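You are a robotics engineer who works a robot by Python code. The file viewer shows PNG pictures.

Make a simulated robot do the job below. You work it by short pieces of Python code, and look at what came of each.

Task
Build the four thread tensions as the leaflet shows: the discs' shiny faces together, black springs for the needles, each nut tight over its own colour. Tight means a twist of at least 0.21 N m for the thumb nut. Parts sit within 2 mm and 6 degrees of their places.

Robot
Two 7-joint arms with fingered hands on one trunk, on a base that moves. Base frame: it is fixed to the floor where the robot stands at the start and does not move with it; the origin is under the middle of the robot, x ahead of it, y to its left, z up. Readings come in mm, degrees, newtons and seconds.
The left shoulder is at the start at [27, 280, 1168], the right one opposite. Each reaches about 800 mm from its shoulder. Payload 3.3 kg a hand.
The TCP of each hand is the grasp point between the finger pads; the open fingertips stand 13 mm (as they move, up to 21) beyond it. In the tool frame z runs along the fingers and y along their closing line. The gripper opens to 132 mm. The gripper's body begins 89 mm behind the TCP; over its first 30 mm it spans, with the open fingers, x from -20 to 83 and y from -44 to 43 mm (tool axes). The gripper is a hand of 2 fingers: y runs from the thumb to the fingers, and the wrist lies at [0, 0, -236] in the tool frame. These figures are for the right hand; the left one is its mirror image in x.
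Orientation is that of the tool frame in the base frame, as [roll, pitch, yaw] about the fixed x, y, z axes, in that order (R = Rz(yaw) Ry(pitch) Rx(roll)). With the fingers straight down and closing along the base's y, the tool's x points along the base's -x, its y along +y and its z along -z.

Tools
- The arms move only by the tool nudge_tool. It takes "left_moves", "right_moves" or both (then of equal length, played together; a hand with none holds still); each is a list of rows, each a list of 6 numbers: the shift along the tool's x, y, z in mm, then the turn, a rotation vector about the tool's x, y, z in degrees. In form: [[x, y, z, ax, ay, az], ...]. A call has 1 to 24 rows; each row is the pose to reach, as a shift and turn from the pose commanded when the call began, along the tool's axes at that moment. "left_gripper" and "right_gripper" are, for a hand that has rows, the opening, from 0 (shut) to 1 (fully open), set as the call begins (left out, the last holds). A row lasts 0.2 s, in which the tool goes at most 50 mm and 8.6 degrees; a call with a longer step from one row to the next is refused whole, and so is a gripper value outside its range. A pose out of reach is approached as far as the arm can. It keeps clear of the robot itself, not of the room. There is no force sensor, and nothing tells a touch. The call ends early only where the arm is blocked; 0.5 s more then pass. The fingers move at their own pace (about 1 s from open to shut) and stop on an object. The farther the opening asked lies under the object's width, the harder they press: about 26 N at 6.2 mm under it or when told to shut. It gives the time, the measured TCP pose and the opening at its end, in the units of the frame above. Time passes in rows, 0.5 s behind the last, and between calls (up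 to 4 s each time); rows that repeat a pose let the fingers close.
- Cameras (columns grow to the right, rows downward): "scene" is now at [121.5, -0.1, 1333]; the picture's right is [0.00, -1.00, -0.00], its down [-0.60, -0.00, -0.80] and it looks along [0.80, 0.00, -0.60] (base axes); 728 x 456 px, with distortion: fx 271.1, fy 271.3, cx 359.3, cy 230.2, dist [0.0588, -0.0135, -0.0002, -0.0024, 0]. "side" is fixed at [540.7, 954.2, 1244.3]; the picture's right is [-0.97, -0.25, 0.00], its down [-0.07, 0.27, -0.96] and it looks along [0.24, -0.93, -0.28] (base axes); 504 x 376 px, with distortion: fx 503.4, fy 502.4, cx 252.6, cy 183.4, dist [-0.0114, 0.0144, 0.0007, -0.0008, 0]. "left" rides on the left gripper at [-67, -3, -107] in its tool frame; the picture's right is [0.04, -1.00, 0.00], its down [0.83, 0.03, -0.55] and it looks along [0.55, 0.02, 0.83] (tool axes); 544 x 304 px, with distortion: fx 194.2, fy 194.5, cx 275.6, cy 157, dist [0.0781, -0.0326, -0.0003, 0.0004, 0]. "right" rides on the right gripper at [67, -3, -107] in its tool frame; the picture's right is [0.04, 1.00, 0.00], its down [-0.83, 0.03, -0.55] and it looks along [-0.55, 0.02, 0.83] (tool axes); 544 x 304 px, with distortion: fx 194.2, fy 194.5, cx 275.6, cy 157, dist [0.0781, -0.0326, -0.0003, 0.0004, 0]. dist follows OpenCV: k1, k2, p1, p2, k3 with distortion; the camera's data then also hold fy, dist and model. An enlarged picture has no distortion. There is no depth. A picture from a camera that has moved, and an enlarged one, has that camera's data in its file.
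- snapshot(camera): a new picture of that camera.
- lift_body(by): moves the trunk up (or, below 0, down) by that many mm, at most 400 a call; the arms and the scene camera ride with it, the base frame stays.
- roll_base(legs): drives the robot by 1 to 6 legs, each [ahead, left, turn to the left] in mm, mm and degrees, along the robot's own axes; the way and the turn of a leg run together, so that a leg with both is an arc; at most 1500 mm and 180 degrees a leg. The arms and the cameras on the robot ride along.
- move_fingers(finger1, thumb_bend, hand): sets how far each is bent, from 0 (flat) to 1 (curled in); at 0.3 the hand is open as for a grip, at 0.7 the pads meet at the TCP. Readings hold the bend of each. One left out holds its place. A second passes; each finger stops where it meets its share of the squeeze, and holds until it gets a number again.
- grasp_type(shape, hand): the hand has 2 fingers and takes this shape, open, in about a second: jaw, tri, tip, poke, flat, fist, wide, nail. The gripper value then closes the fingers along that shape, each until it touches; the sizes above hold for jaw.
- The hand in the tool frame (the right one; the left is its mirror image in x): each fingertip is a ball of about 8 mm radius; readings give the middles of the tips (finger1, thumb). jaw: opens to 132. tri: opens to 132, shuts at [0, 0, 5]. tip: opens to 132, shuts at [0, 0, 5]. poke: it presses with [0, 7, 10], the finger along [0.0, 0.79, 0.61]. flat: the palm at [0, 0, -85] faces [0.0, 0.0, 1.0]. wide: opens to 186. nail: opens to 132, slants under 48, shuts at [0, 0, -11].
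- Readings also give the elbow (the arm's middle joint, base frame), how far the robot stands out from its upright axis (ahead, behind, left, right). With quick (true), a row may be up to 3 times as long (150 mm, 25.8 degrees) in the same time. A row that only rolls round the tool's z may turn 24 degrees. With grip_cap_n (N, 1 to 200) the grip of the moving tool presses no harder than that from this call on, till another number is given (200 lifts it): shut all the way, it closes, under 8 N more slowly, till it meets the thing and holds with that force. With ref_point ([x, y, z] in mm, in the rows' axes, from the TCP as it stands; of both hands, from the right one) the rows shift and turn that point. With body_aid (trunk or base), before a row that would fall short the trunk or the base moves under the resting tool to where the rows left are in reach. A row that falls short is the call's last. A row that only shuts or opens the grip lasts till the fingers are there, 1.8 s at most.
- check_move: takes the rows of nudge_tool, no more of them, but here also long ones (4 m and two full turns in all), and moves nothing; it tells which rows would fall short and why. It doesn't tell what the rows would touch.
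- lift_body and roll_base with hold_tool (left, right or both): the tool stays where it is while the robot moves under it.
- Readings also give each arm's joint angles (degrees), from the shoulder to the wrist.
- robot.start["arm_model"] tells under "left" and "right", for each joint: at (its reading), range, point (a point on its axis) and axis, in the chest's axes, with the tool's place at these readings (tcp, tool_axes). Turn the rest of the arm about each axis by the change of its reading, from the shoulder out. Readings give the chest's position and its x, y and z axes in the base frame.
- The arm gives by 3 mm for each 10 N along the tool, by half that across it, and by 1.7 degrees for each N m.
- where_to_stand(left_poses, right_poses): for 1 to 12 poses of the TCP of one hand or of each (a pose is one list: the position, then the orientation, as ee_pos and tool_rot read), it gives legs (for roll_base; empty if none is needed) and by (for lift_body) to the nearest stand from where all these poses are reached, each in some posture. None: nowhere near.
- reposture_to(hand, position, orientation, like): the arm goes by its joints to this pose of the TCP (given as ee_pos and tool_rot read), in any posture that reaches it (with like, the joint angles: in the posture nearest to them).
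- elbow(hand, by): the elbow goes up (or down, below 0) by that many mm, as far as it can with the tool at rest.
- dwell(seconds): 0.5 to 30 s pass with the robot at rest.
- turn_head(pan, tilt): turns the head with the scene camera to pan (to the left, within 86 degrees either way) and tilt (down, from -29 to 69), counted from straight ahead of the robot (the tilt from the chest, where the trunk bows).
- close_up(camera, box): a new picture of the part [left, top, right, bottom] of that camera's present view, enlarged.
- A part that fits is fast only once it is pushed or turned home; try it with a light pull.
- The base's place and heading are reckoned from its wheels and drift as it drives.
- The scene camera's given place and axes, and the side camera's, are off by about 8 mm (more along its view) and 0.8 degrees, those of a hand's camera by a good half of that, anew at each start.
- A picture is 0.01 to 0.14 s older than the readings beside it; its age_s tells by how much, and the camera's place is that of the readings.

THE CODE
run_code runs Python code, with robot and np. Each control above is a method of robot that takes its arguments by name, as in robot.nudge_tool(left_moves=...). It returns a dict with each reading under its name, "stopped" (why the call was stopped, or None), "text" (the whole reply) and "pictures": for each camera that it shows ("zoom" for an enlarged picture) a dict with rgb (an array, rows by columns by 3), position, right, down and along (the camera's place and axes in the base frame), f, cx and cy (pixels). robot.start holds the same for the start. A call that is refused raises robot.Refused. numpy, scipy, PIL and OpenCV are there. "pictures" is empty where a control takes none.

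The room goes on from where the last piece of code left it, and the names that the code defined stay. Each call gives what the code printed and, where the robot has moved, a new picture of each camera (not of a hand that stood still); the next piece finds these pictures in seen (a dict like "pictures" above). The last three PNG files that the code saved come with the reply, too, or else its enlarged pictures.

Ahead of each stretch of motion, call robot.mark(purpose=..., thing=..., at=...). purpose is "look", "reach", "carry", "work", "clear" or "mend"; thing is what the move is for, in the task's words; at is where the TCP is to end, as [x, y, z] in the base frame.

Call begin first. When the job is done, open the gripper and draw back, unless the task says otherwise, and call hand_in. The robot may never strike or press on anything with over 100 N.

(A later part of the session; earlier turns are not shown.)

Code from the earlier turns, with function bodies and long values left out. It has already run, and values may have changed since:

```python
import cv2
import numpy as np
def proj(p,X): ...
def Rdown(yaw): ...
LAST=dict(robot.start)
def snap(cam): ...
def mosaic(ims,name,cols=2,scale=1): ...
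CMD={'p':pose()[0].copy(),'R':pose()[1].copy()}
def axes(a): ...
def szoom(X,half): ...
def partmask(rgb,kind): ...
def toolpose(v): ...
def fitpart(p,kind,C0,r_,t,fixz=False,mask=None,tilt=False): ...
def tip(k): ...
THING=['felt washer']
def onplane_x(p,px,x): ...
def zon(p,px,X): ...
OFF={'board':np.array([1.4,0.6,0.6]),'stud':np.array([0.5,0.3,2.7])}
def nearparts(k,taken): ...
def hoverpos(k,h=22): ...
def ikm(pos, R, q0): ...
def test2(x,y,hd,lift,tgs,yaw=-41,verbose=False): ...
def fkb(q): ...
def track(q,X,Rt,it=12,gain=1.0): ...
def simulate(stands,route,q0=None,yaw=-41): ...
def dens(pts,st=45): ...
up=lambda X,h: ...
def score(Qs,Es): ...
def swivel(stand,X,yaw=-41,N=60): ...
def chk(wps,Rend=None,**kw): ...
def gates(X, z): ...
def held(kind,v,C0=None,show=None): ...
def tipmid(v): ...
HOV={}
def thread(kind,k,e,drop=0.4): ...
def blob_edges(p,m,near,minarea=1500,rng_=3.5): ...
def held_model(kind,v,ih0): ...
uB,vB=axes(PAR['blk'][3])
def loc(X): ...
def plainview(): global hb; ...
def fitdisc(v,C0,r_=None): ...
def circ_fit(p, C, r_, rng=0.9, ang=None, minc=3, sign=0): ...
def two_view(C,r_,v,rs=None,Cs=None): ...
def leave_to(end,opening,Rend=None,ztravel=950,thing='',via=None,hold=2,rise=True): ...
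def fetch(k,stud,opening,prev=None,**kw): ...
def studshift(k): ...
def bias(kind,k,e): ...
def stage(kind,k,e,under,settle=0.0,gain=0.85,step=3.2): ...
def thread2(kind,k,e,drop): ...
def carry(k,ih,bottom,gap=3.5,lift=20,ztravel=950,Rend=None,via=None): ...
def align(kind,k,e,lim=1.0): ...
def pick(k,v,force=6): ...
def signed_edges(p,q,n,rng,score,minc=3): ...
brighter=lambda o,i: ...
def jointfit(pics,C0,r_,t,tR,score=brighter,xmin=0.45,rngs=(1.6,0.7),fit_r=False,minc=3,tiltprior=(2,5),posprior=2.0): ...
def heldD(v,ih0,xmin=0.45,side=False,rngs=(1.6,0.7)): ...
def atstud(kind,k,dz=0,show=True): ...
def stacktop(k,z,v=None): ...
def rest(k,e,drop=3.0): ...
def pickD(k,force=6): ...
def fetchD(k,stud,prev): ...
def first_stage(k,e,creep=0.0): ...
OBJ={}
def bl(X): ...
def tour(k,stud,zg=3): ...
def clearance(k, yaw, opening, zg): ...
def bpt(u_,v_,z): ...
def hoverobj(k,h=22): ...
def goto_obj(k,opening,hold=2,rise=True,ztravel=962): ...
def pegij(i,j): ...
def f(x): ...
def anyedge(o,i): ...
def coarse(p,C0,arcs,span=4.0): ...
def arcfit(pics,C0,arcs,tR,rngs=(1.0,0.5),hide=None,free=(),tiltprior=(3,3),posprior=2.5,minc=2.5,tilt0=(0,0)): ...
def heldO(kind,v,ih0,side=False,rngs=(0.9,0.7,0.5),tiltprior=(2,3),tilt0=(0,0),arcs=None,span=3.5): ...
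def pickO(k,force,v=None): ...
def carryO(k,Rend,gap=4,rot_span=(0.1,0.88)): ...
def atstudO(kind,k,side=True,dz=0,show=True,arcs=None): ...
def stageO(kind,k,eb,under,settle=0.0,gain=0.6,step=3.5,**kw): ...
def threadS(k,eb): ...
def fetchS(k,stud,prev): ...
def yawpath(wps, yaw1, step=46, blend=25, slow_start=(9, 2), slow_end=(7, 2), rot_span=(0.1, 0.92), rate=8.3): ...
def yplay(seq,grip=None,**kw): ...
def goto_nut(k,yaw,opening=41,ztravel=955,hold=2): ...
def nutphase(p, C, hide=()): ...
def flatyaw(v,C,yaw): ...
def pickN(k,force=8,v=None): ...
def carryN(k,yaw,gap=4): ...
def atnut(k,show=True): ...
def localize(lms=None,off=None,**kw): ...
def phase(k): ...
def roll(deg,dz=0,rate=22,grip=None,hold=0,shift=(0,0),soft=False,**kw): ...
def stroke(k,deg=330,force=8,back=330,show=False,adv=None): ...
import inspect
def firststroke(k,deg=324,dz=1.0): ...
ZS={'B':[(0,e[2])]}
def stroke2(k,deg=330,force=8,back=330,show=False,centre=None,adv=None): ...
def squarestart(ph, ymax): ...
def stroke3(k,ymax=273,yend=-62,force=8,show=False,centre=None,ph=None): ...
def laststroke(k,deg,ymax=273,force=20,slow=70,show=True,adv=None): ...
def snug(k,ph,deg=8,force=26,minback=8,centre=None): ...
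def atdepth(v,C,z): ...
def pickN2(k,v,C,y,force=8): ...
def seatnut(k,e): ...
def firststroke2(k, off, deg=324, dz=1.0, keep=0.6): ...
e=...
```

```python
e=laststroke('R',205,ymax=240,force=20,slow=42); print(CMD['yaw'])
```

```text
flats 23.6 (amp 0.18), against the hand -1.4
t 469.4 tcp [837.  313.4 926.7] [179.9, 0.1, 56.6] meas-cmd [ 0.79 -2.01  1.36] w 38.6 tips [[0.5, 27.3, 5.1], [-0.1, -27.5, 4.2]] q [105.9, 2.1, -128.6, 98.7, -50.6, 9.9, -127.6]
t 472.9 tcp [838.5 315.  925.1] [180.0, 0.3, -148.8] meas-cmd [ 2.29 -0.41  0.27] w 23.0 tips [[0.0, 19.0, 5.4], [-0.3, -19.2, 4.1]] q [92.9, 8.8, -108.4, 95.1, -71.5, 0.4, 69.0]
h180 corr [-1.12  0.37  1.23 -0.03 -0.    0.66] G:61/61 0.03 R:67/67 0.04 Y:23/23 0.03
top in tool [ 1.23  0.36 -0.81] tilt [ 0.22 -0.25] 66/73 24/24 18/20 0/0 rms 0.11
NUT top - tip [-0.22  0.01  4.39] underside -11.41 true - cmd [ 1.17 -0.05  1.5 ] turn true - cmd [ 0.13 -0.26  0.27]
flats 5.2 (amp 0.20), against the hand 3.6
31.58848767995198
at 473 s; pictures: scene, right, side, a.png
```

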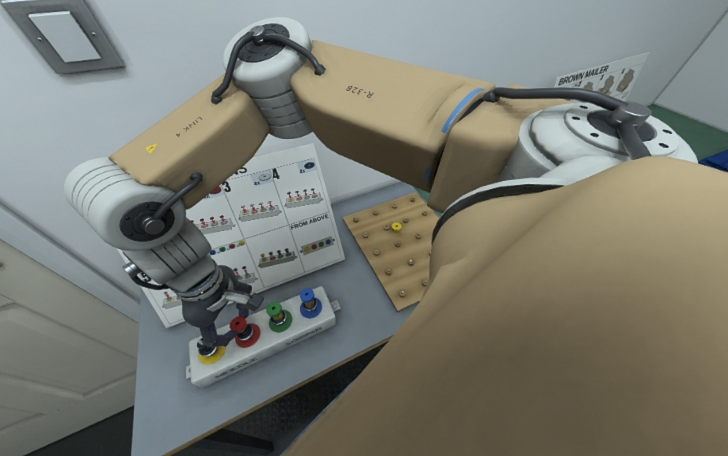

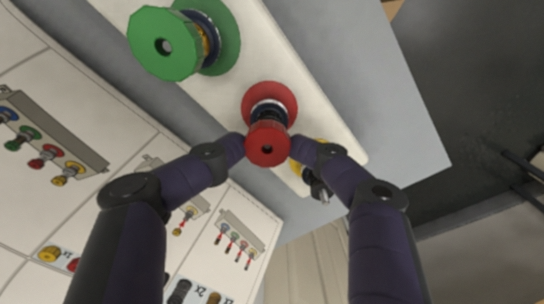

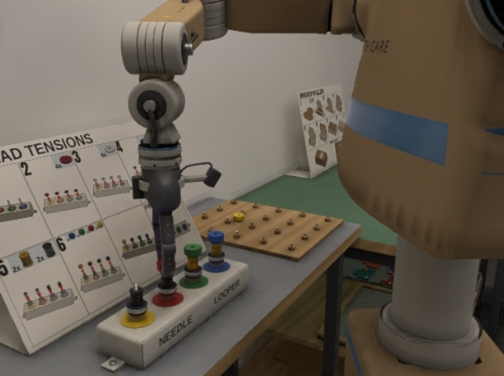

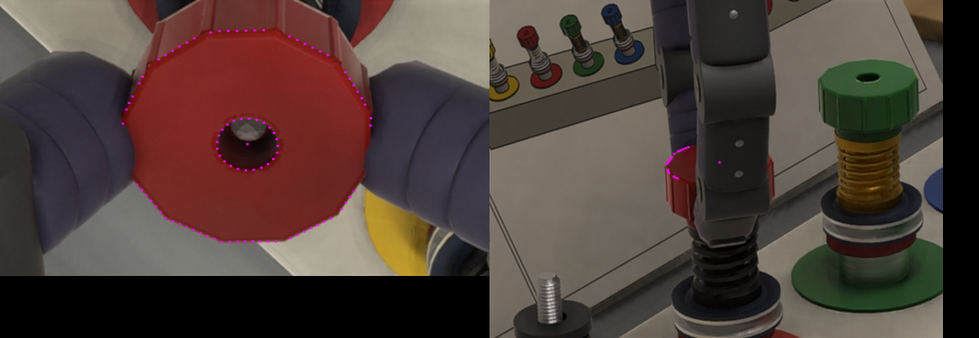

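```python
robot.mark(purpose='work',thing=THING[0],at=[float(x) for x in CMD['p']])
roll(12,dz=0.02,rate=6)
e=atnut('R',True); phase('R'); print(LAST['right_tool_rot'],CMD['yaw'])
```

```text
t 473.6 tcp [838.1 313.5 925.2] [179.9, 0.3, -160.6] meas-cmd [ 1.89 -1.91  0.39] w 23.0 tips [[-0.4, 17.8, 5.6], [-0.8, -18.0, 3.7]] q [94.1, 8.3, -110.9, 95.6, -69.1, 1.2, 81.7]
h181 corr [-1.91  0.94  1.13 -0.05 -0.01  0.44] G:66/66 0.04 R:66/66 0.04 Y:37/37 0.04
top in tool [-0.34  0.53 -0.69] tilt [ 0.2  -0.28] 62/68 24/24 19/23 0/0 rms 0.11
NUT top - tip [-0.04  0.05  4.28] underside -11.52 true - cmd [-0.02 -0.97  1.53] turn true - cmd [ 0.15 -0.26  0.25]
flats 5.5 (amp 0.19), against the hand -14.1
[179.9, 0.3, -160.6] 19.58848767995198
at 474 s; pictures: scene, right, side, a.png
```

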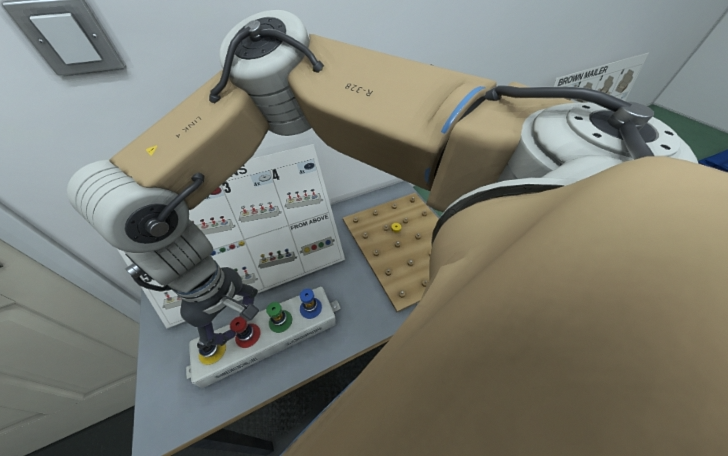

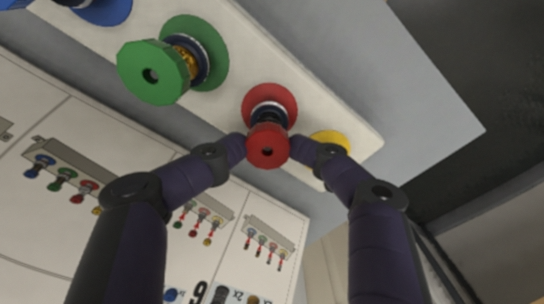

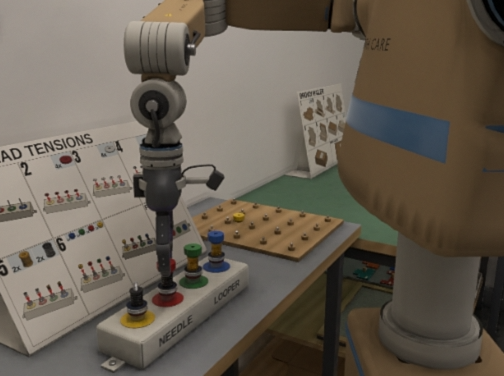

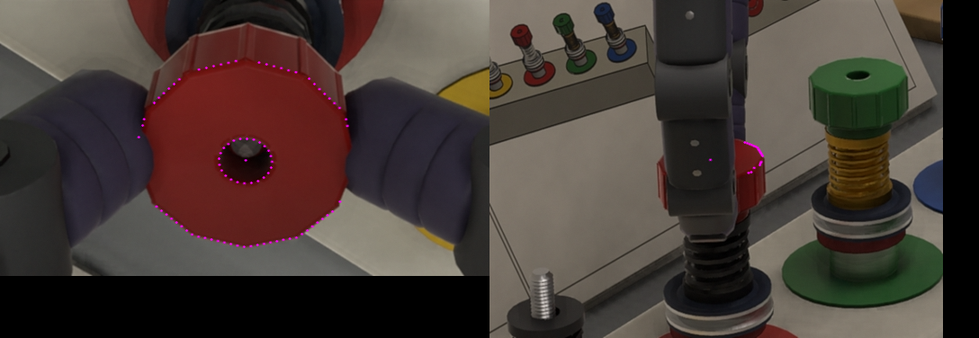

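```python
robot.mark(purpose='work',thing=THING[0],at=[float(x) for x in CMD['p']])
roll(7,rate=3.5,grip=0,hold=1,grip_cap_n=26)
e=atnut('R',True); phase('R'); print(LAST['right_tool_rot'],CMD['yaw'])
```

```text
t 474.4 tcp [837.6 313.4 925.1] [179.9, 0.1, -167.2] meas-cmd [ 1.39 -2.01  0.29] w 22.6 tips [[-0.4, 17.8, 5.6], [-0.8, -18.0, 3.7]] q [93.4, 8.5, -109.8, 95.4, -70.3, 0.9, 88.0]
h182 corr [-1.88  1.1   1.29 -0.04 -0.04  0.84] B:45/45 0.07 G:67/67 0.04 R:65/65 0.05 Y:43/43 0.03
top in tool [-0.55  0.41 -0.84] tilt [-0.51  0.35] 60/65 24/24 26/31 0/0 rms 0.12
NUT top - tip [-0.2   0.02  4.5 ] underside -11.30 true - cmd [-0.49 -0.91  1.59] turn true - cmd [ 0.08 -0.12  1.05]
flats 1.9 (amp 0.20), against the hand -10.7
[179.9, 0.1, -167.2] 12.588487679951982
at 474 s; pictures: scene, right, side, a.png
```

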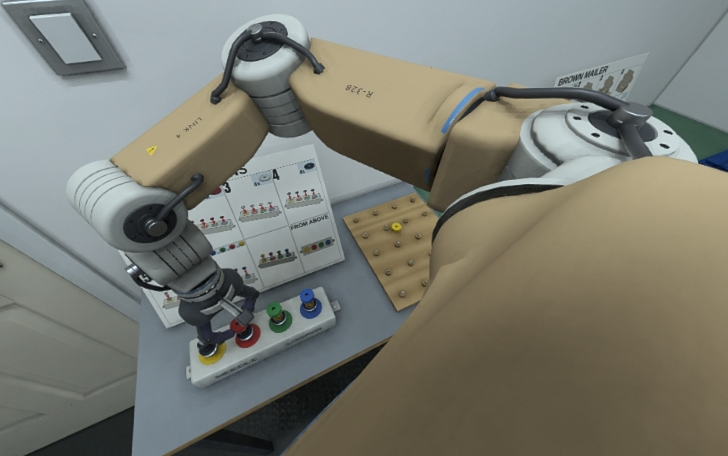

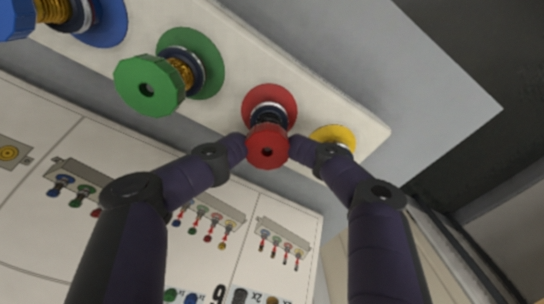

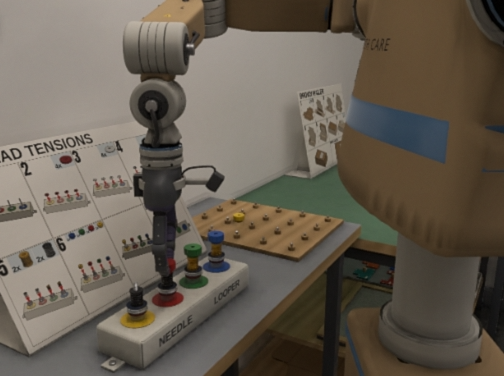

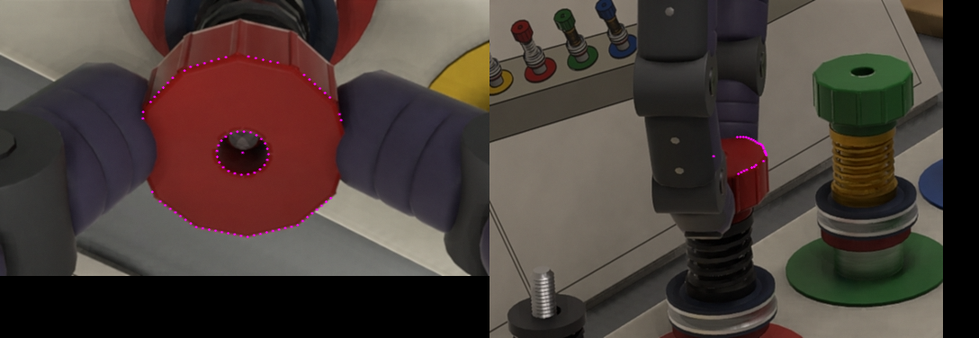

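```python
robot.mark(purpose='clear',thing=THING[0],at=[float(x) for x in CMD['p']])
yplay([(CMD['p'].copy(),CMD['yaw'])],grip=41/132)
e=atnut('R',False); phase('R')
if HOV['off'] is not None and LAST['right_width']>36:
    THING[0]='yellow thumb nut'
    goto_nut('nY',66,opening=None,hold=0)
    v=plainview()
    C,tl,ims=heldO('n',v,CMD['R'].T@(OBJ['nY']-CMD['p']-OFF['board']),tiltprior=(.3,.3),span=4.5); y=flatyaw(v,C,CMD['yaw'])
    print([(a,clearance('nY',y+a,41,4.2)) for a in (-30,0,30)])
    mosaic(ims,'a.png')
```

```text
t 475.4 tcp [837.2 314.2 925.7] [-179.9, 0.1, -167.6] meas-cmd [ 0.99 -1.21  0.89] w 42.4 tips [[-0.3, 29.2, 5.4], [0.0, -28.3, 5.0]] q [93.4, 8.4, -109.8, 95.3, -70.4, 0.9, 88.3]
h183 corr [-1.78  0.03  0.48  0.02 -0.05  0.13] B:51/51 0.08 G:67/67 0.04 R:66/66 0.04 Y:36/36 0.03
top in tool [-0.84  0.76 -1.16] tilt [0.51 0.12] 79/90 24/24 30/39 7/7 rms 0.12
NUT top - tip [-0.28  0.15  4.6 ] underside -11.20 true - cmd [-0.79 -1.18  1.37] turn true - cmd [-0.06 -0.17 -0.06]
flats 2.6 (amp 0.20), against the hand -10.0
t 479.5 tcp [ 849.7 -135.2  869.5] [179.8, 0.1, -114.2] meas-cmd [ 0.36 -1.16  0.7 ] w 42.7 tips [[-0.3, 29.2, 5.4], [0.0, -28.3, 5.0]] q [94.7, 81.1, -125.9, 94.6, -58.2, -1.6, -38.7]
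top in tool [-0.37  0.04 23.18] tilt [ 0.03 -0.08] 80/89 24/24 rms 0.11
flats at 26.6 amp 0.18 -> yaw 56.6
[(-30, np.float64(5.209034278166341)), (0, np.float64(8.26987511058993)), (30, np.float64(5.193885271747586))]
at 480 s; pictures: scene, right, side, a.png
```

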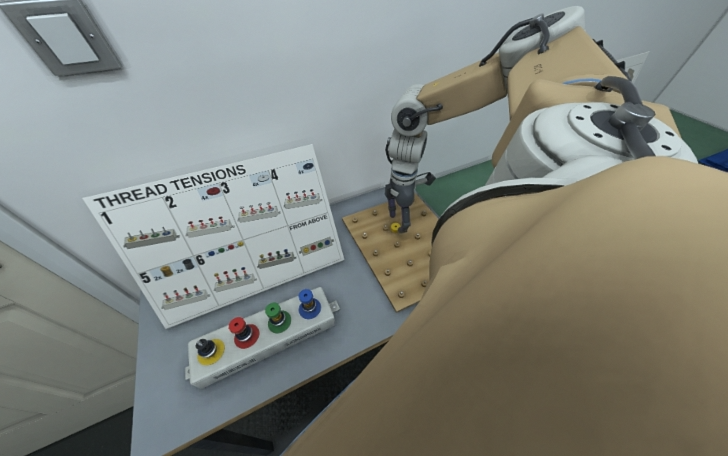

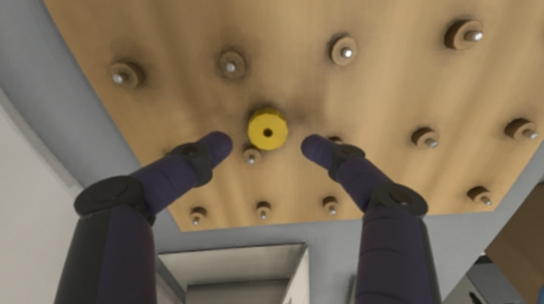

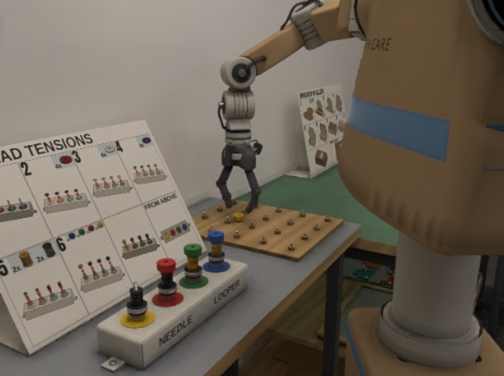

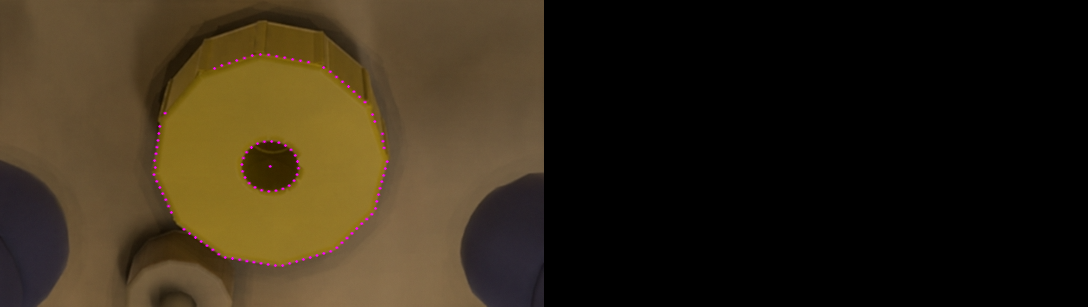

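```python
c=pickN2('nY',v,C,y,force=9)
```

```text
in tool [-0.33  0.04 23.1 ] move [  0.09   0.32 -22.9 ]
t 480.8 tcp [ 849.4 -135.3  847. ] [179.9, 0.3, -123.5] meas-cmd [-0.01 -1.51  1.1 ] w 42.7 tips [[-0.3, 29.2, 5.4], [0.0, -28.3, 5.0]] q [89.2, 78.9, -126.3, 92.3, -52.2, -1.4, -29.4]
top in tool [ 0.73 -0.37  0.23] tilt [ 0.06 -0.06] 86/93 24/24 rms 0.12
at depth [ 0.75 -0.37  0.2 ]
t 482.4 tcp [ 849.6 -135.3  847.1] [180.0, 0.3, -123.5] meas-cmd [ 0.19 -1.51  1.2 ] w 23.3 tips [[-0.4, 17.3, 5.4], [-0.1, -19.1, 4.1]] q [89.3, 78.9, -126.3, 92.3, -52.2, -1.5, -29.4]
top in tool [ 0.31 -0.23 -0.34] tilt [ 0.33 -0.68] 66/72 24/24 rms 0.09
held [ 0.16 -0.24 -0.1 ] [ 0.33 -0.68]
at 482 s; pictures: scene, right, side, a.png
```

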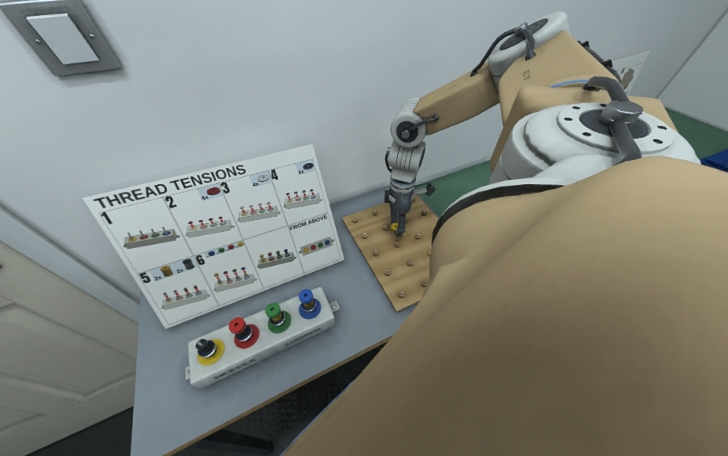

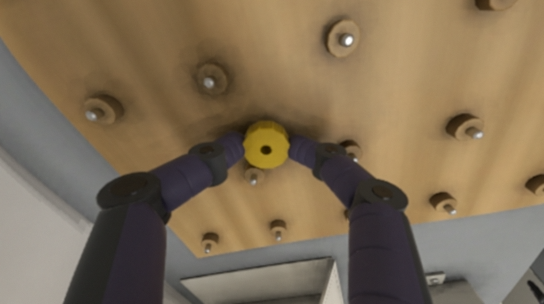

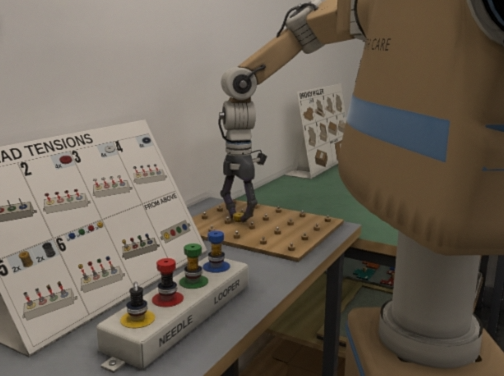

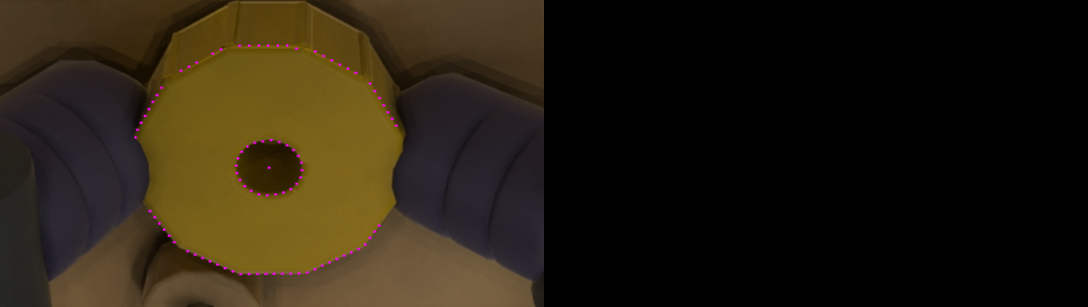

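```python
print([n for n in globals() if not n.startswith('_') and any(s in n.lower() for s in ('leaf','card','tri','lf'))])
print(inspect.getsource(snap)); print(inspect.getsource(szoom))
for k in 'BGRY': print(k,tip(k))
print(uB,vB)
```

```text
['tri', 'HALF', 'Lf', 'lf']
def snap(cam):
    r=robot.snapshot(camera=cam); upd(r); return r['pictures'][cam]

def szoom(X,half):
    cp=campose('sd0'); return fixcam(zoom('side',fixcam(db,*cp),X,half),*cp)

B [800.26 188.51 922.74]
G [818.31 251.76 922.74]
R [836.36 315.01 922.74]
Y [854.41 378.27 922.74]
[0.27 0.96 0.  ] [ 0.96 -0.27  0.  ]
at 482 s; pictures: none, as the robot has not moved
```

```python
sc=snap('scene'); sd=snap('side')
from PIL import Image
Image.fromarray(cv2.resize(sc['rgb'][130:400,70:380],None,fx=3,fy=3,interpolation=cv2.INTER_CUBIC)).save('a.png')
Image.fromarray(cv2.resize(sd['rgb'][100:376,0:270],None,fx=3,fy=3,interpolation=cv2.INTER_CUBIC)).save('b.png')
```

```text
at 482 s; pictures: a.png, b.png
```

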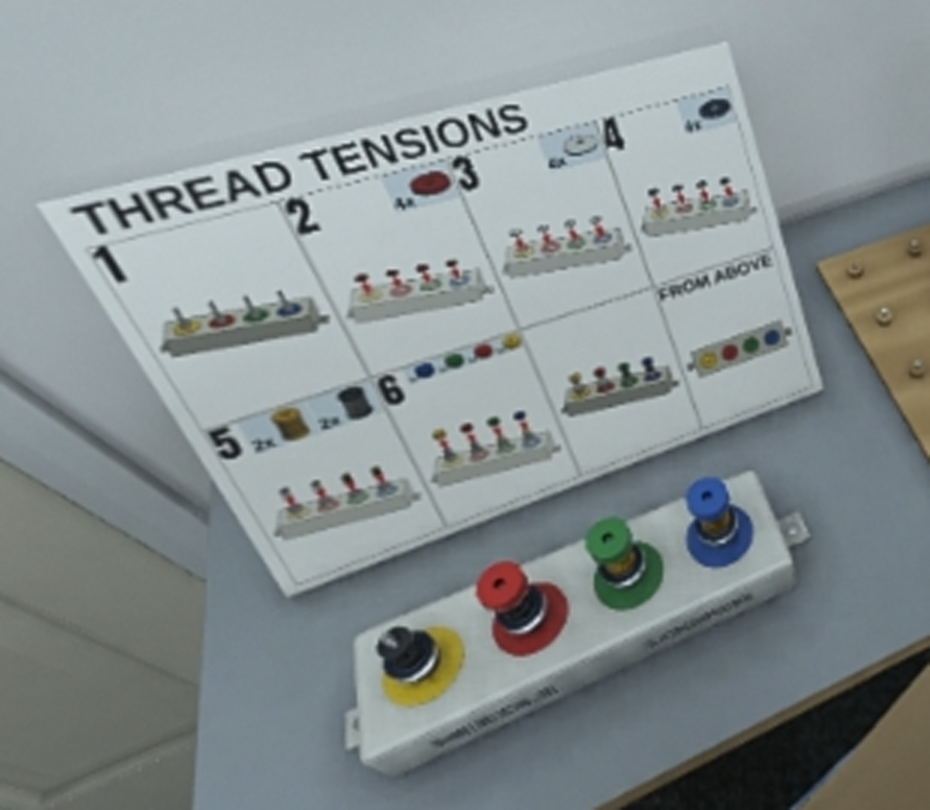

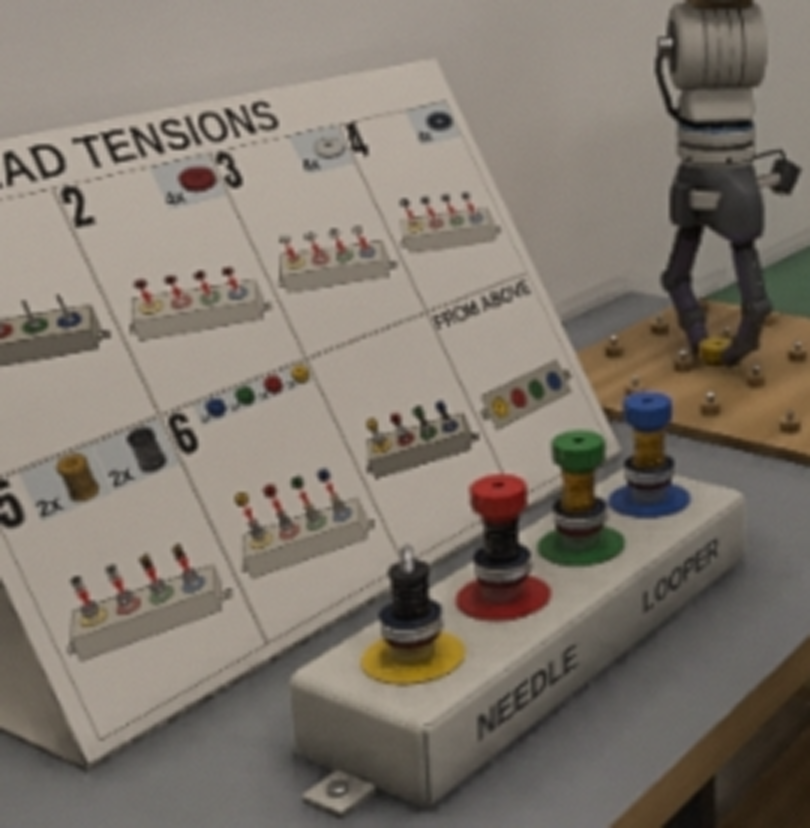

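```python
carryN('Y',260)
e=atnut('Y',True); print(HOV['ih'],HOV['bot']-tip('Y'))
```

```text
t 490.2 tcp [856.1 376.9 941. ] [179.9, -0.3, 79.8] meas-cmd [ 1.6  -1.49  0.66] w 22.3 tips [[0.6, 18.7, 5.0], [-0.3, -19.1, 4.5]] q [99.6, -5.3, -117.8, 78.7, -63.1, 14.0, -160.4]
h187 corr [-0.87  0.57  0.91  0.07 -0.02  0.07] B:40/40 0.09 G:18/18 0.05 R:21/21 0.05 Y:69/69 0.03
top in tool [0.28 0.48 0.17] tilt [ 1.99 -0.35] 66/73 24/24 48/61 10/23 rms 0.12
NUT top - tip [ 1.35 -0.6  19.01] underside 3.21 true - cmd [ 0.74 -0.92  1.57] turn true - cmd [ 0.35 -0.17 -0.13]
[0.28 0.48 0.17] [ 0.79 -0.6   3.22]
at 490 s; pictures: scene, right, side, a.png
```

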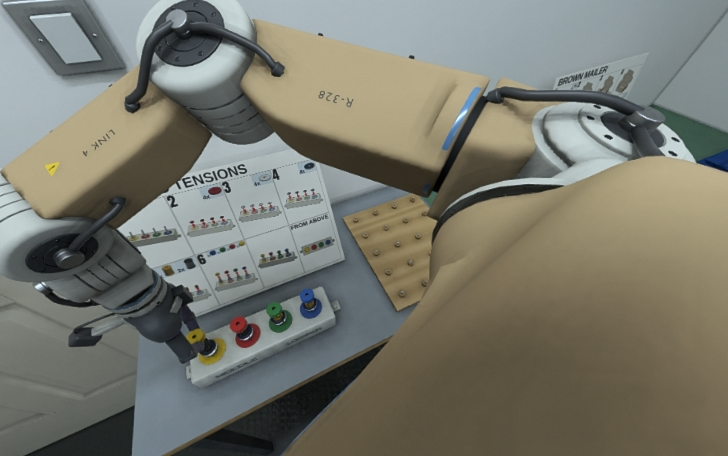

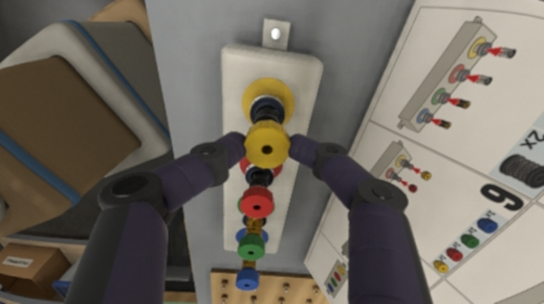

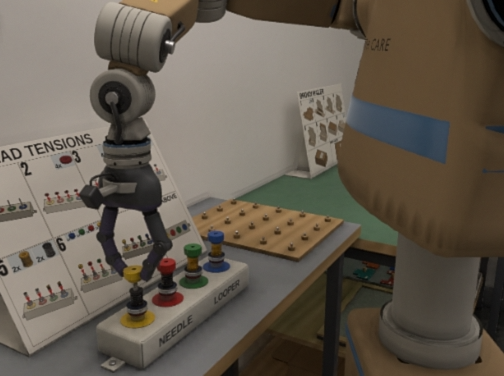

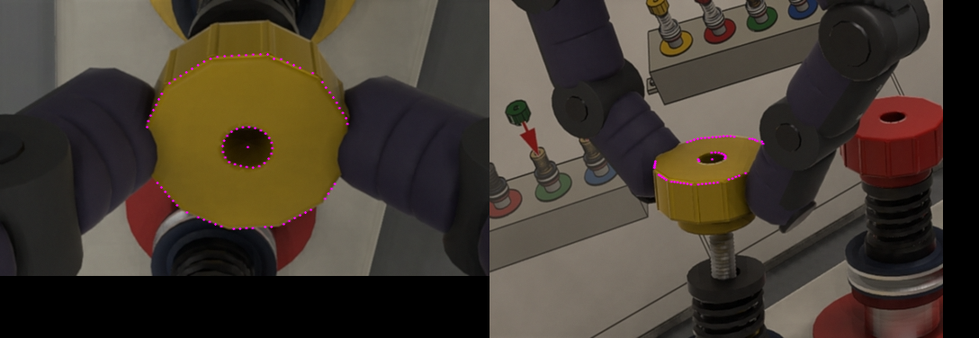

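```python
v=HOV['v']
C,tl,ims=heldO('n',v,HOV['ih'],side=True,tiltprior=(5,5),tilt0=(2,0)); print(C-tip('Y'),HOV['bot']-tip('Y'))
p=szoom(tip('Y')+[0,0,5],14); im=p['rgb'].copy()
q=proj(p,np.array([tip('Y')+[0,0,z] for z in (-30,30)])); cv2.line(im,tuple(int(a) for a in q[0]),tuple(int(a) for a in q[1]),(255,0,255),1)
Image.fromarray(cv2.resize(im,None,fx=2,fy=2,interpolation=cv2.INTER_CUBIC)).save('b.png'); mosaic(ims,'a.png')
```

```text
top in tool [0.27 0.45 0.21] tilt [ 1.82 -0.24] 65/72 24/24 49/60 7/20 rms 0.11
[ 1.32 -0.61 18.96] [ 0.81 -0.58  3.17]
at 490 s; pictures: b.png, a.png
```

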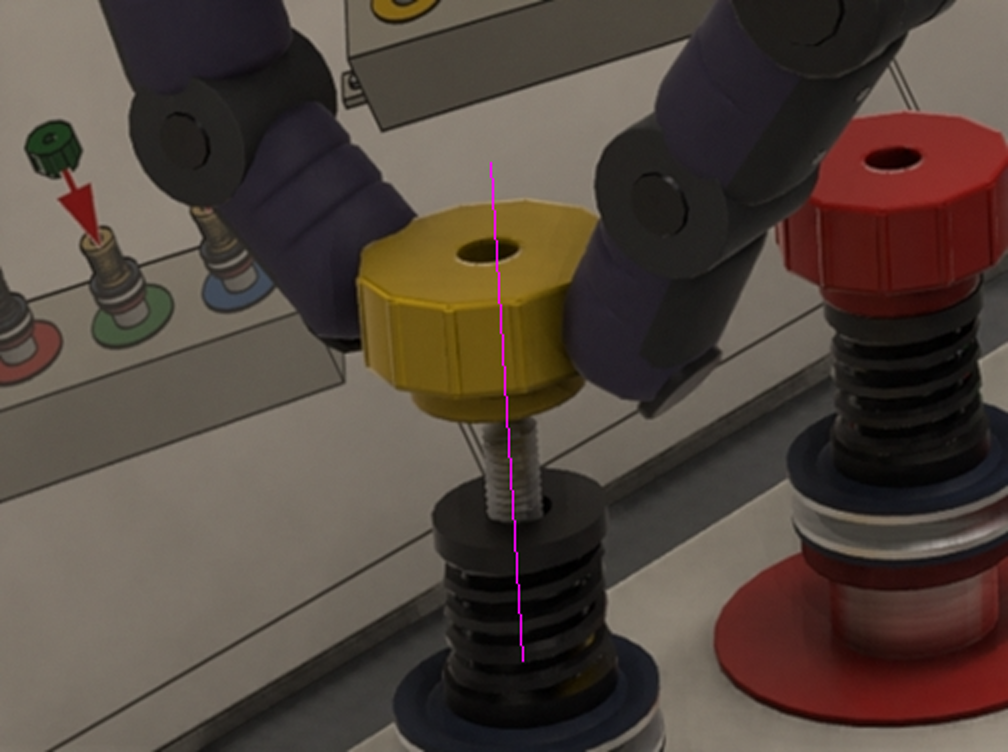

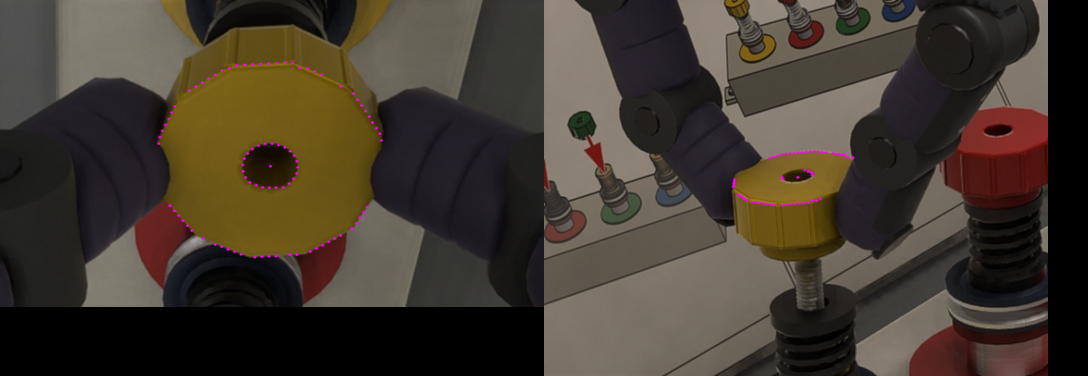

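```python
e=seatnut('Y',C-tip('Y'))
```

```text
t 490.9 tcp [854.5 378.1 939.7] [179.9, -0.3, 79.8] meas-cmd [ 0.9  -0.79  1.23] w 22.3 tips [[0.6, 18.7, 5.0], [-0.3, -19.1, 4.5]] q [99.4, -5.5, -117.8, 78.7, -63.0, 13.8, -160.2]
h188 corr [-0.46 -0.05  0.77  0.06 -0.01  0.05] B:40/40 0.08 G:19/19 0.04 R:24/24 0.05 Y:71/71 0.03
top in tool [0.25 0.39 0.23] tilt [ 1.72 -0.29] 64/73 24/24 48/59 10/23 rms 0.12
NUT top - tip [ 0.05 -0.04 17.5 ] underside 1.70 true - cmd [ 0.43 -0.84  2.  ] turn true - cmd [ 0.34 -0.17 -0.15]
off axis [-0.19 -0.03]
t 492.0 tcp [854.7 376.3 930.9] [179.8, -0.2, 79.8] meas-cmd [ 0.98 -2.61  2.99] w 22.3 tips [[0.6, 18.7, 5.0], [-0.3, -19.1, 4.5]] q [98.1, -6.0, -118.7, 77.6, -62.3, 13.2, -160.6]
h189 corr [-0.66  1.81 -0.45  0.1  -0.02  0.06] B:41/41 0.07 G:15/15 0.05 R:32/32 0.04 Y:69/69 0.03
top in tool [ 0.07  0.3  -0.43] tilt [ 0.35 -0.76] 62/70 24/24 46/56 7/21 rms 0.10
NUT top - tip [-0.07 -0.14  8.14] underside -7.66 true - cmd [ 0.32 -0.8   2.54] turn true - cmd [ 0.26 -0.25 -0.14]
flats 24.2 (amp 0.18), against the hand 4.2
at 492 s; pictures: scene, right, side, a.png
```

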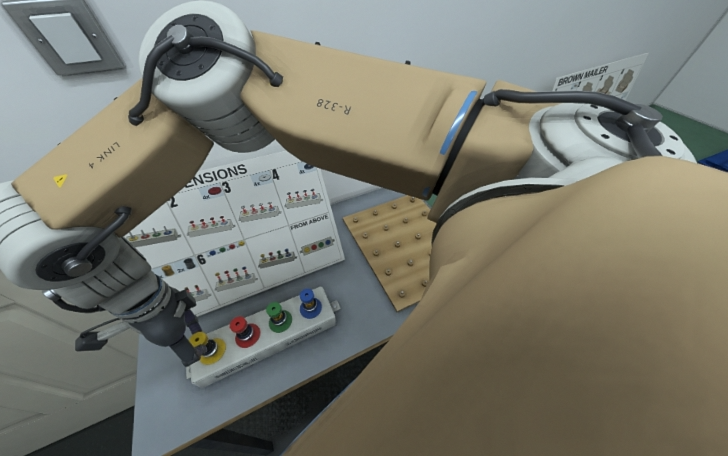

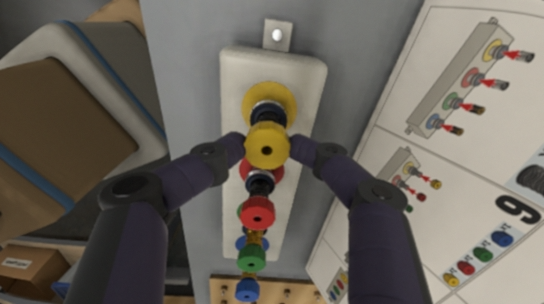

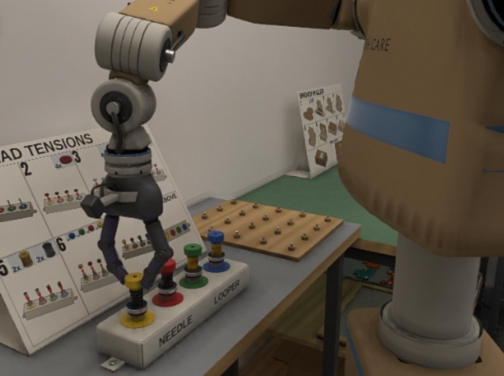

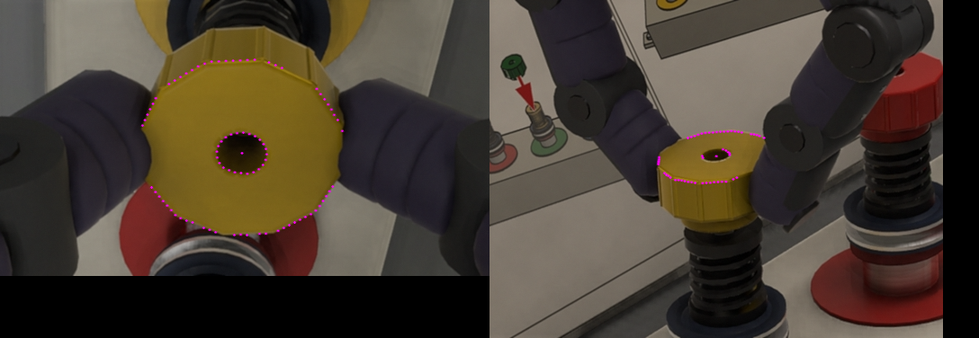

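```python
e=firststroke2('Y',(0.3,-0.6),deg=328)
if e[2]<ZS['Y'][0][1]-0.45:
    e=stroke3('Y',ymax=267,yend=-69,centre=(0.2,-0.6),force=9)
    for i in range(2):
        if 5.5<e[2]<ZS['Y'][-2][1]-0.5 and np.hypot(*HOV['ih'][:2])<2.2: e=stroke3('Y',ymax=267,yend=-69,show=True,force=9)
print([(round(float(a)),round(float(z),2)) for a,z in ZS['Y']])
```

```text
ih [0.03 0.39 0.  ]
t 495.5 tcp [855.7 377.3 929.7] [179.9, 0.0, 111.8] meas-cmd [ 1.8  -1.46  2.79] w 22.7 tips [[-0.4, 17.8, 5.2], [-0.3, -19.1, 4.5]] q [90.6, -4.0, -106.3, 72.7, -74.3, 4.9, 159.7]
h190 corr [-1.12  0.69 -0.13 -0.01 -0.01  0.76] R:15/15 0.05 Y:70/70 0.04
top in tool [-0.16 -0.1  -0.11] tilt [-0.02 -0.58] 62/75 24/24 61/66 6/19 rms 0.10
NUT top - tip [ 0.14 -0.47  6.95] underside -8.85 true - cmd [ 0.69 -0.77  2.67] turn true - cmd [ 0.03 -0.1   0.56]
flats 29.2 (amp 0.16), against the hand 7.2
flats 29.1 (amp 0.16), against the hand 7.1
t 499.8 tcp [857.3 375.8 929.2] [179.9, 0.1, 87.3] meas-cmd [ 3.09 -3.07  2.29] w 38.5 tips [[-0.1, 26.8, 5.4], [-0.3, -27.5, 4.3]] q [105.1, -10.7, -133.1, 80.7, -46.2, 20.8, -158.9]
t 504.1 tcp [856.2 376.1 927.8] [180.0, 0.2, 110.9] meas-cmd [ 1.99 -2.77  1.78] w 23.4 tips [[-0.1, 18.6, 4.8], [-0.6, -18.3, 4.3]] q [89.6, -4.0, -105.2, 72.0, -75.3, 3.7, 160.0]
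h191 corr [-1.85  2.11 -0.34  0.02 -0.   -0.05] R:11/11 0.04 Y:69/69 0.02
top in tool [-0.26  0.06 -1.51] tilt [ 0.06 -0.53] 58/73 24/24 70/72 6/19 rms 0.11
NUT top - tip [ 0.09 -0.27  6.23] underside -9.57 true - cmd [ 0.14 -0.65  1.44] turn true - cmd [-0.17 -0.07 -0.15]
flats 10.4 (amp 0.19), against the hand -10.6
flats 10.5 (amp 0.19), against the hand -10.5
t 508.4 tcp [855.4 376.5 926.9] [180.0, 0.1, 73.5] meas-cmd [ 1.19 -2.37 -0.12] w 37.7 tips [[-0.5, 27.4, 6.0], [-0.2, -26.9, 3.1]] q [102.8, -9.2, -129.0, 79.4, -51.2, 18.9, -148.2]
t 513.1 tcp [855.2 377.1 926.8] [179.9, 0.0, 110.9] meas-cmd [ 0.99 -1.77  0.62] w 22.0 tips [[-0.3, 19.2, 5.0], [-0.4, -18.3, 3.6]] q [91.6, -4.1, -107.4, 73.7, -73.4, 5.7, 161.8]
h192 corr [-0.9   1.37  0.81  0.03 -0.   -0.12] R:12/12 0.06 Y:69/69 0.03
top in tool [-0.32  0.14 -0.56] tilt [ 0.06 -0.35] 64/76 24/24 63/69 5/15 rms 0.10
NUT top - tip [ 0.14 -0.04  5.43] underside -10.37 true - cmd [ 0.09 -0.39  1.43] turn true - cmd [ 0.07 -0.1  -0.22]
flats 24.0 (amp 0.20), against the hand 3.0
[(0, 8.14), (328, 6.95), (664, 6.23), (986, 5.43)]
at 513 s; pictures: scene, right, side, a.png
```

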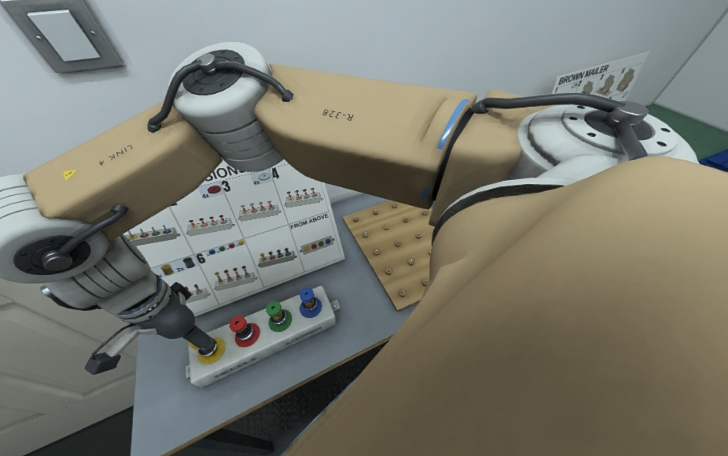

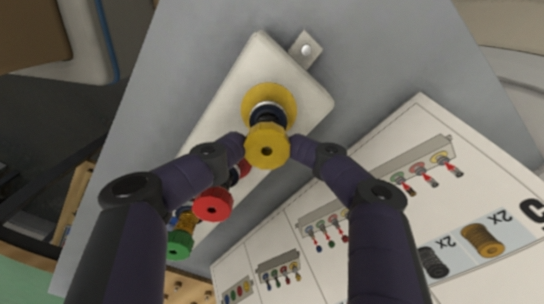

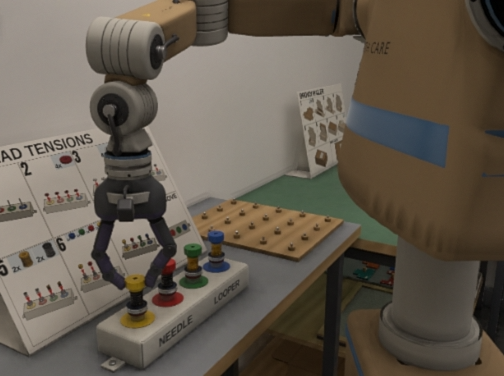

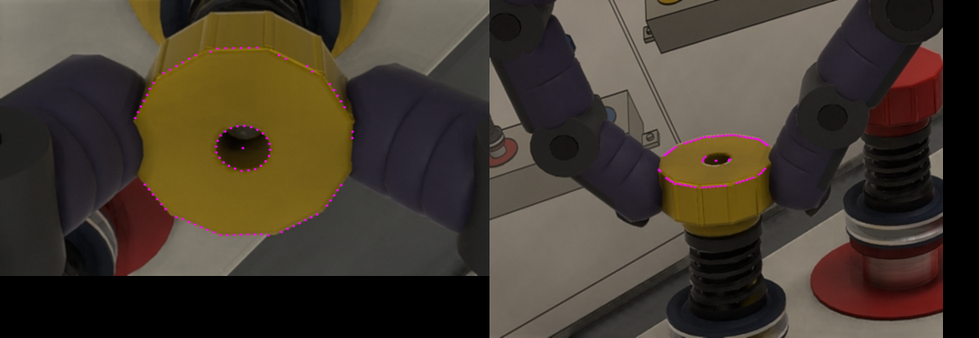

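```python
def borez(k,z0=5,show=None):
    X=tip(k)+[0,0,z0]; p=szoom(X,9); g=cv2.cvtColor(p['rgb'],cv2.COLOR_RGB2HSV)[...,2].astype(float); c=proj(p,X)[0]; pm=p['f']/np.linalg.norm(X-p['position'])
    yy,xx=np.mgrid[:g.shape[0],:g.shape[1]]; win=(abs(xx-c[0])<5.5*pm)&(abs(yy-c[1])<3.6*pm)
    top=np.percentile(g[win],70); lo=np.percentile(g[win],3); m=(win&(g<0.62*top+0.38*lo)).astype(np.uint8)
    n,lab,st,ce=cv2.connectedComponentsWithStats(m); i=1+np.argmax(st[1:,4]); cnt=max(cv2.findContours((lab==i).astype(np.uint8),cv2.RETR_EXTERNAL,cv2.CHAIN_APPROX_NONE)[0],key=len)
    el=cv2.fitEllipse(cv2.convexHull(cnt)); q=np.array(el[0])
    zs=np.linspace(0,12,241); Q=proj(p,tip(k)+zs[:,None]*[0,0,1]); j=np.argmin(np.linalg.norm(Q-q,axis=1))
    im=p['rgb'].copy(); cv2.ellipse(im,el,(0,255,255),1); print(k,'top - tip %.2f'%zs[j],'side off %.2f'%((q-Q[j])[0]/pm),'bore %.1f x %.1f'%(el[1][1]/pm,el[1][0]/pm)); return zs[j],im
ims=[borez(k)[1] for k in 'BGRY']
Image.fromarray(np.vstack([np.hstack(ims[:2]),np.hstack(ims[2:])])).save('a.png')
```

```text
B top - tip 4.60 side off 0.14 bore 6.5 x 2.3
G top - tip 4.55 side off 0.10 bore 6.7 x 2.5
R top - tip 4.65 side off 2.00 bore 11.2 x 3.3
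Y top - tip 5.90 side off 0.11 bore 7.0 x 3.0
at 513 s; pictures: a.png
```

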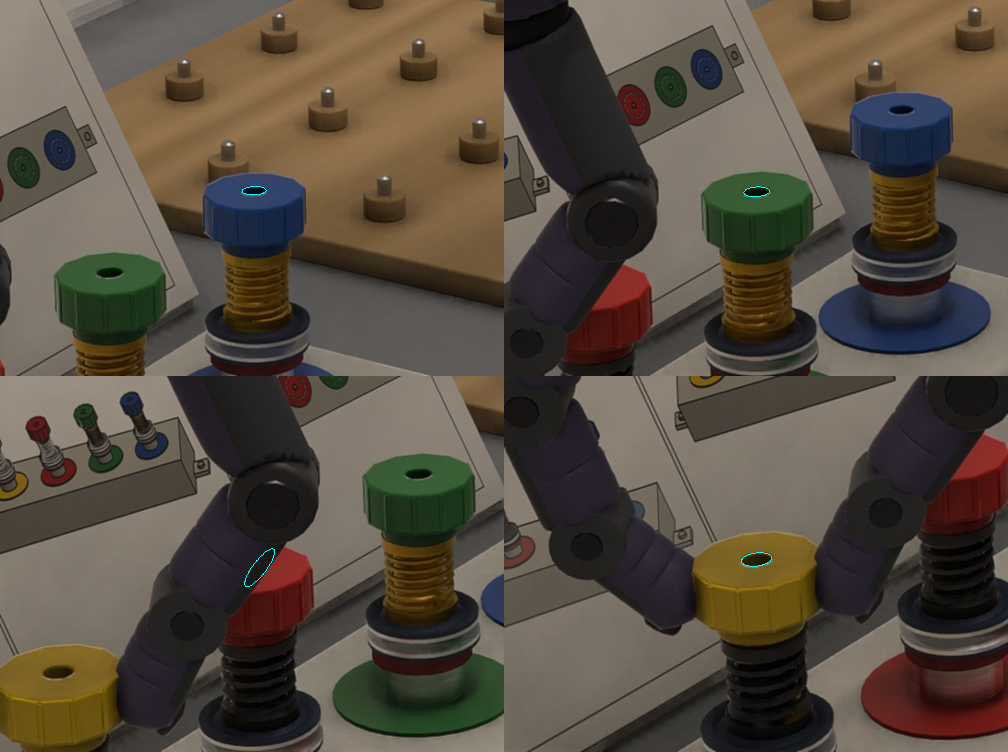

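```python
e=stroke3('Y',ymax=267,yend=-69,show=True,force=9); z,im=borez('Y')
```

```text
flats 24.0 (amp 0.20), against the hand 3.0
t 517.4 tcp [855.  376.7 926.3] [180.0, 0.0, 87.3] meas-cmd [ 0.79 -2.17  0.12] w 38.3 tips [[-0.6, 27.3, 5.1], [-0.2, -26.6, 4.3]] q [105.8, -10.6, -132.5, 80.9, -46.8, 21.3, -158.9]
t 521.8 tcp [855.4 377.6 926.9] [-179.8, 0.0, 110.9] meas-cmd [ 1.19 -1.27  1.61] w 23.1 tips [[0.3, 20.1, 5.1], [0.3, -21.2, 4.5]] q [91.5, -3.9, -106.4, 73.0, -74.4, 5.8, 161.1]
h193 corr [-0.71  0.34  0.03  0.02 -0.   -0.16] R:12/12 0.05 Y:69/69 0.03
top in tool [ 0.24 -0.21 -0.29] tilt [ 0.08 -0.36] 67/78 24/24 73/78 5/17 rms 0.10
NUT top - tip [-0.   -0.17  4.48] underside -11.32 true - cmd [ 0.48 -0.92  1.64] turn true - cmd [-0.05  0.19 -0.26]
flats 18.4 (amp 0.18), against the hand -2.6
Y top - tip 5.00 side off 0.10 bore 7.1 x 2.9
at 522 s; pictures: scene, side, a.png
```

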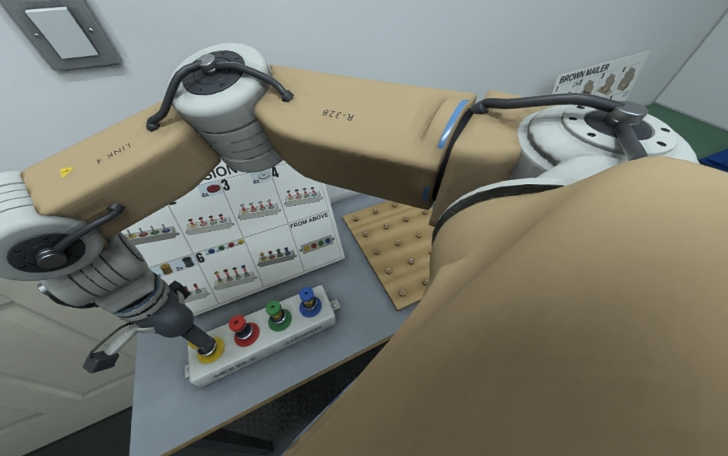

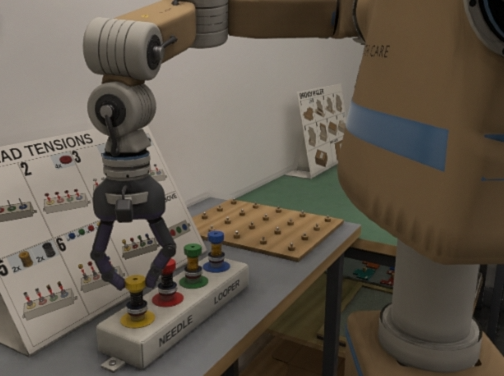

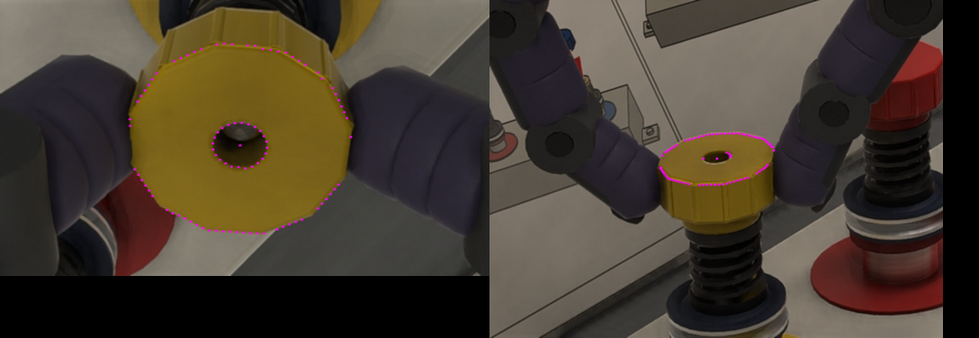

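```python
e=laststroke('Y',150,ymax=172,force=26,slow=42); print(CMD['yaw'])
```

```text
flats 18.5 (amp 0.19), against the hand -2.5
t 525.3 tcp [855.7 377.3 926.5] [179.8, -0.2, -8.6] meas-cmd [ 1.49 -1.57  1.82] w 36.5 tips [[0.2, 26.7, 6.0], [-0.4, -28.2, 4.7]] q [102.3, -8.3, -125.8, 79.3, -54.9, 17.8, -67.6]
t 528.4 tcp [855.  377.7 923.9] [179.8, 0.0, -159.1] meas-cmd [ 0.79 -1.17 -0.4 ] w 18.9 tips [[0.3, 17.6, 4.7], [-0.5, -17.4, 3.6]] q [92.8, -4.5, -110.7, 74.0, -70.2, 7.9, 72.8]
h194 corr [-1.1   0.38  1.63 -0.05  0.01  0.88] R:66/66 0.05 Y:66/66 0.04
top in tool [-0.48  0.05 -1.68] tilt [ 0.87 -0.8 ] 69/71 24/24 21/26 0/0 rms 0.11
NUT top - tip [-0.07  0.03  4.47] underside -11.33 true - cmd [-0.31 -0.79  1.22] turn true - cmd [0.14 0.08 0.33]
flats 18.8 (amp 0.17), against the hand -2.7
21.452518343185034
at 528 s; pictures: scene, right, side, a.png
```

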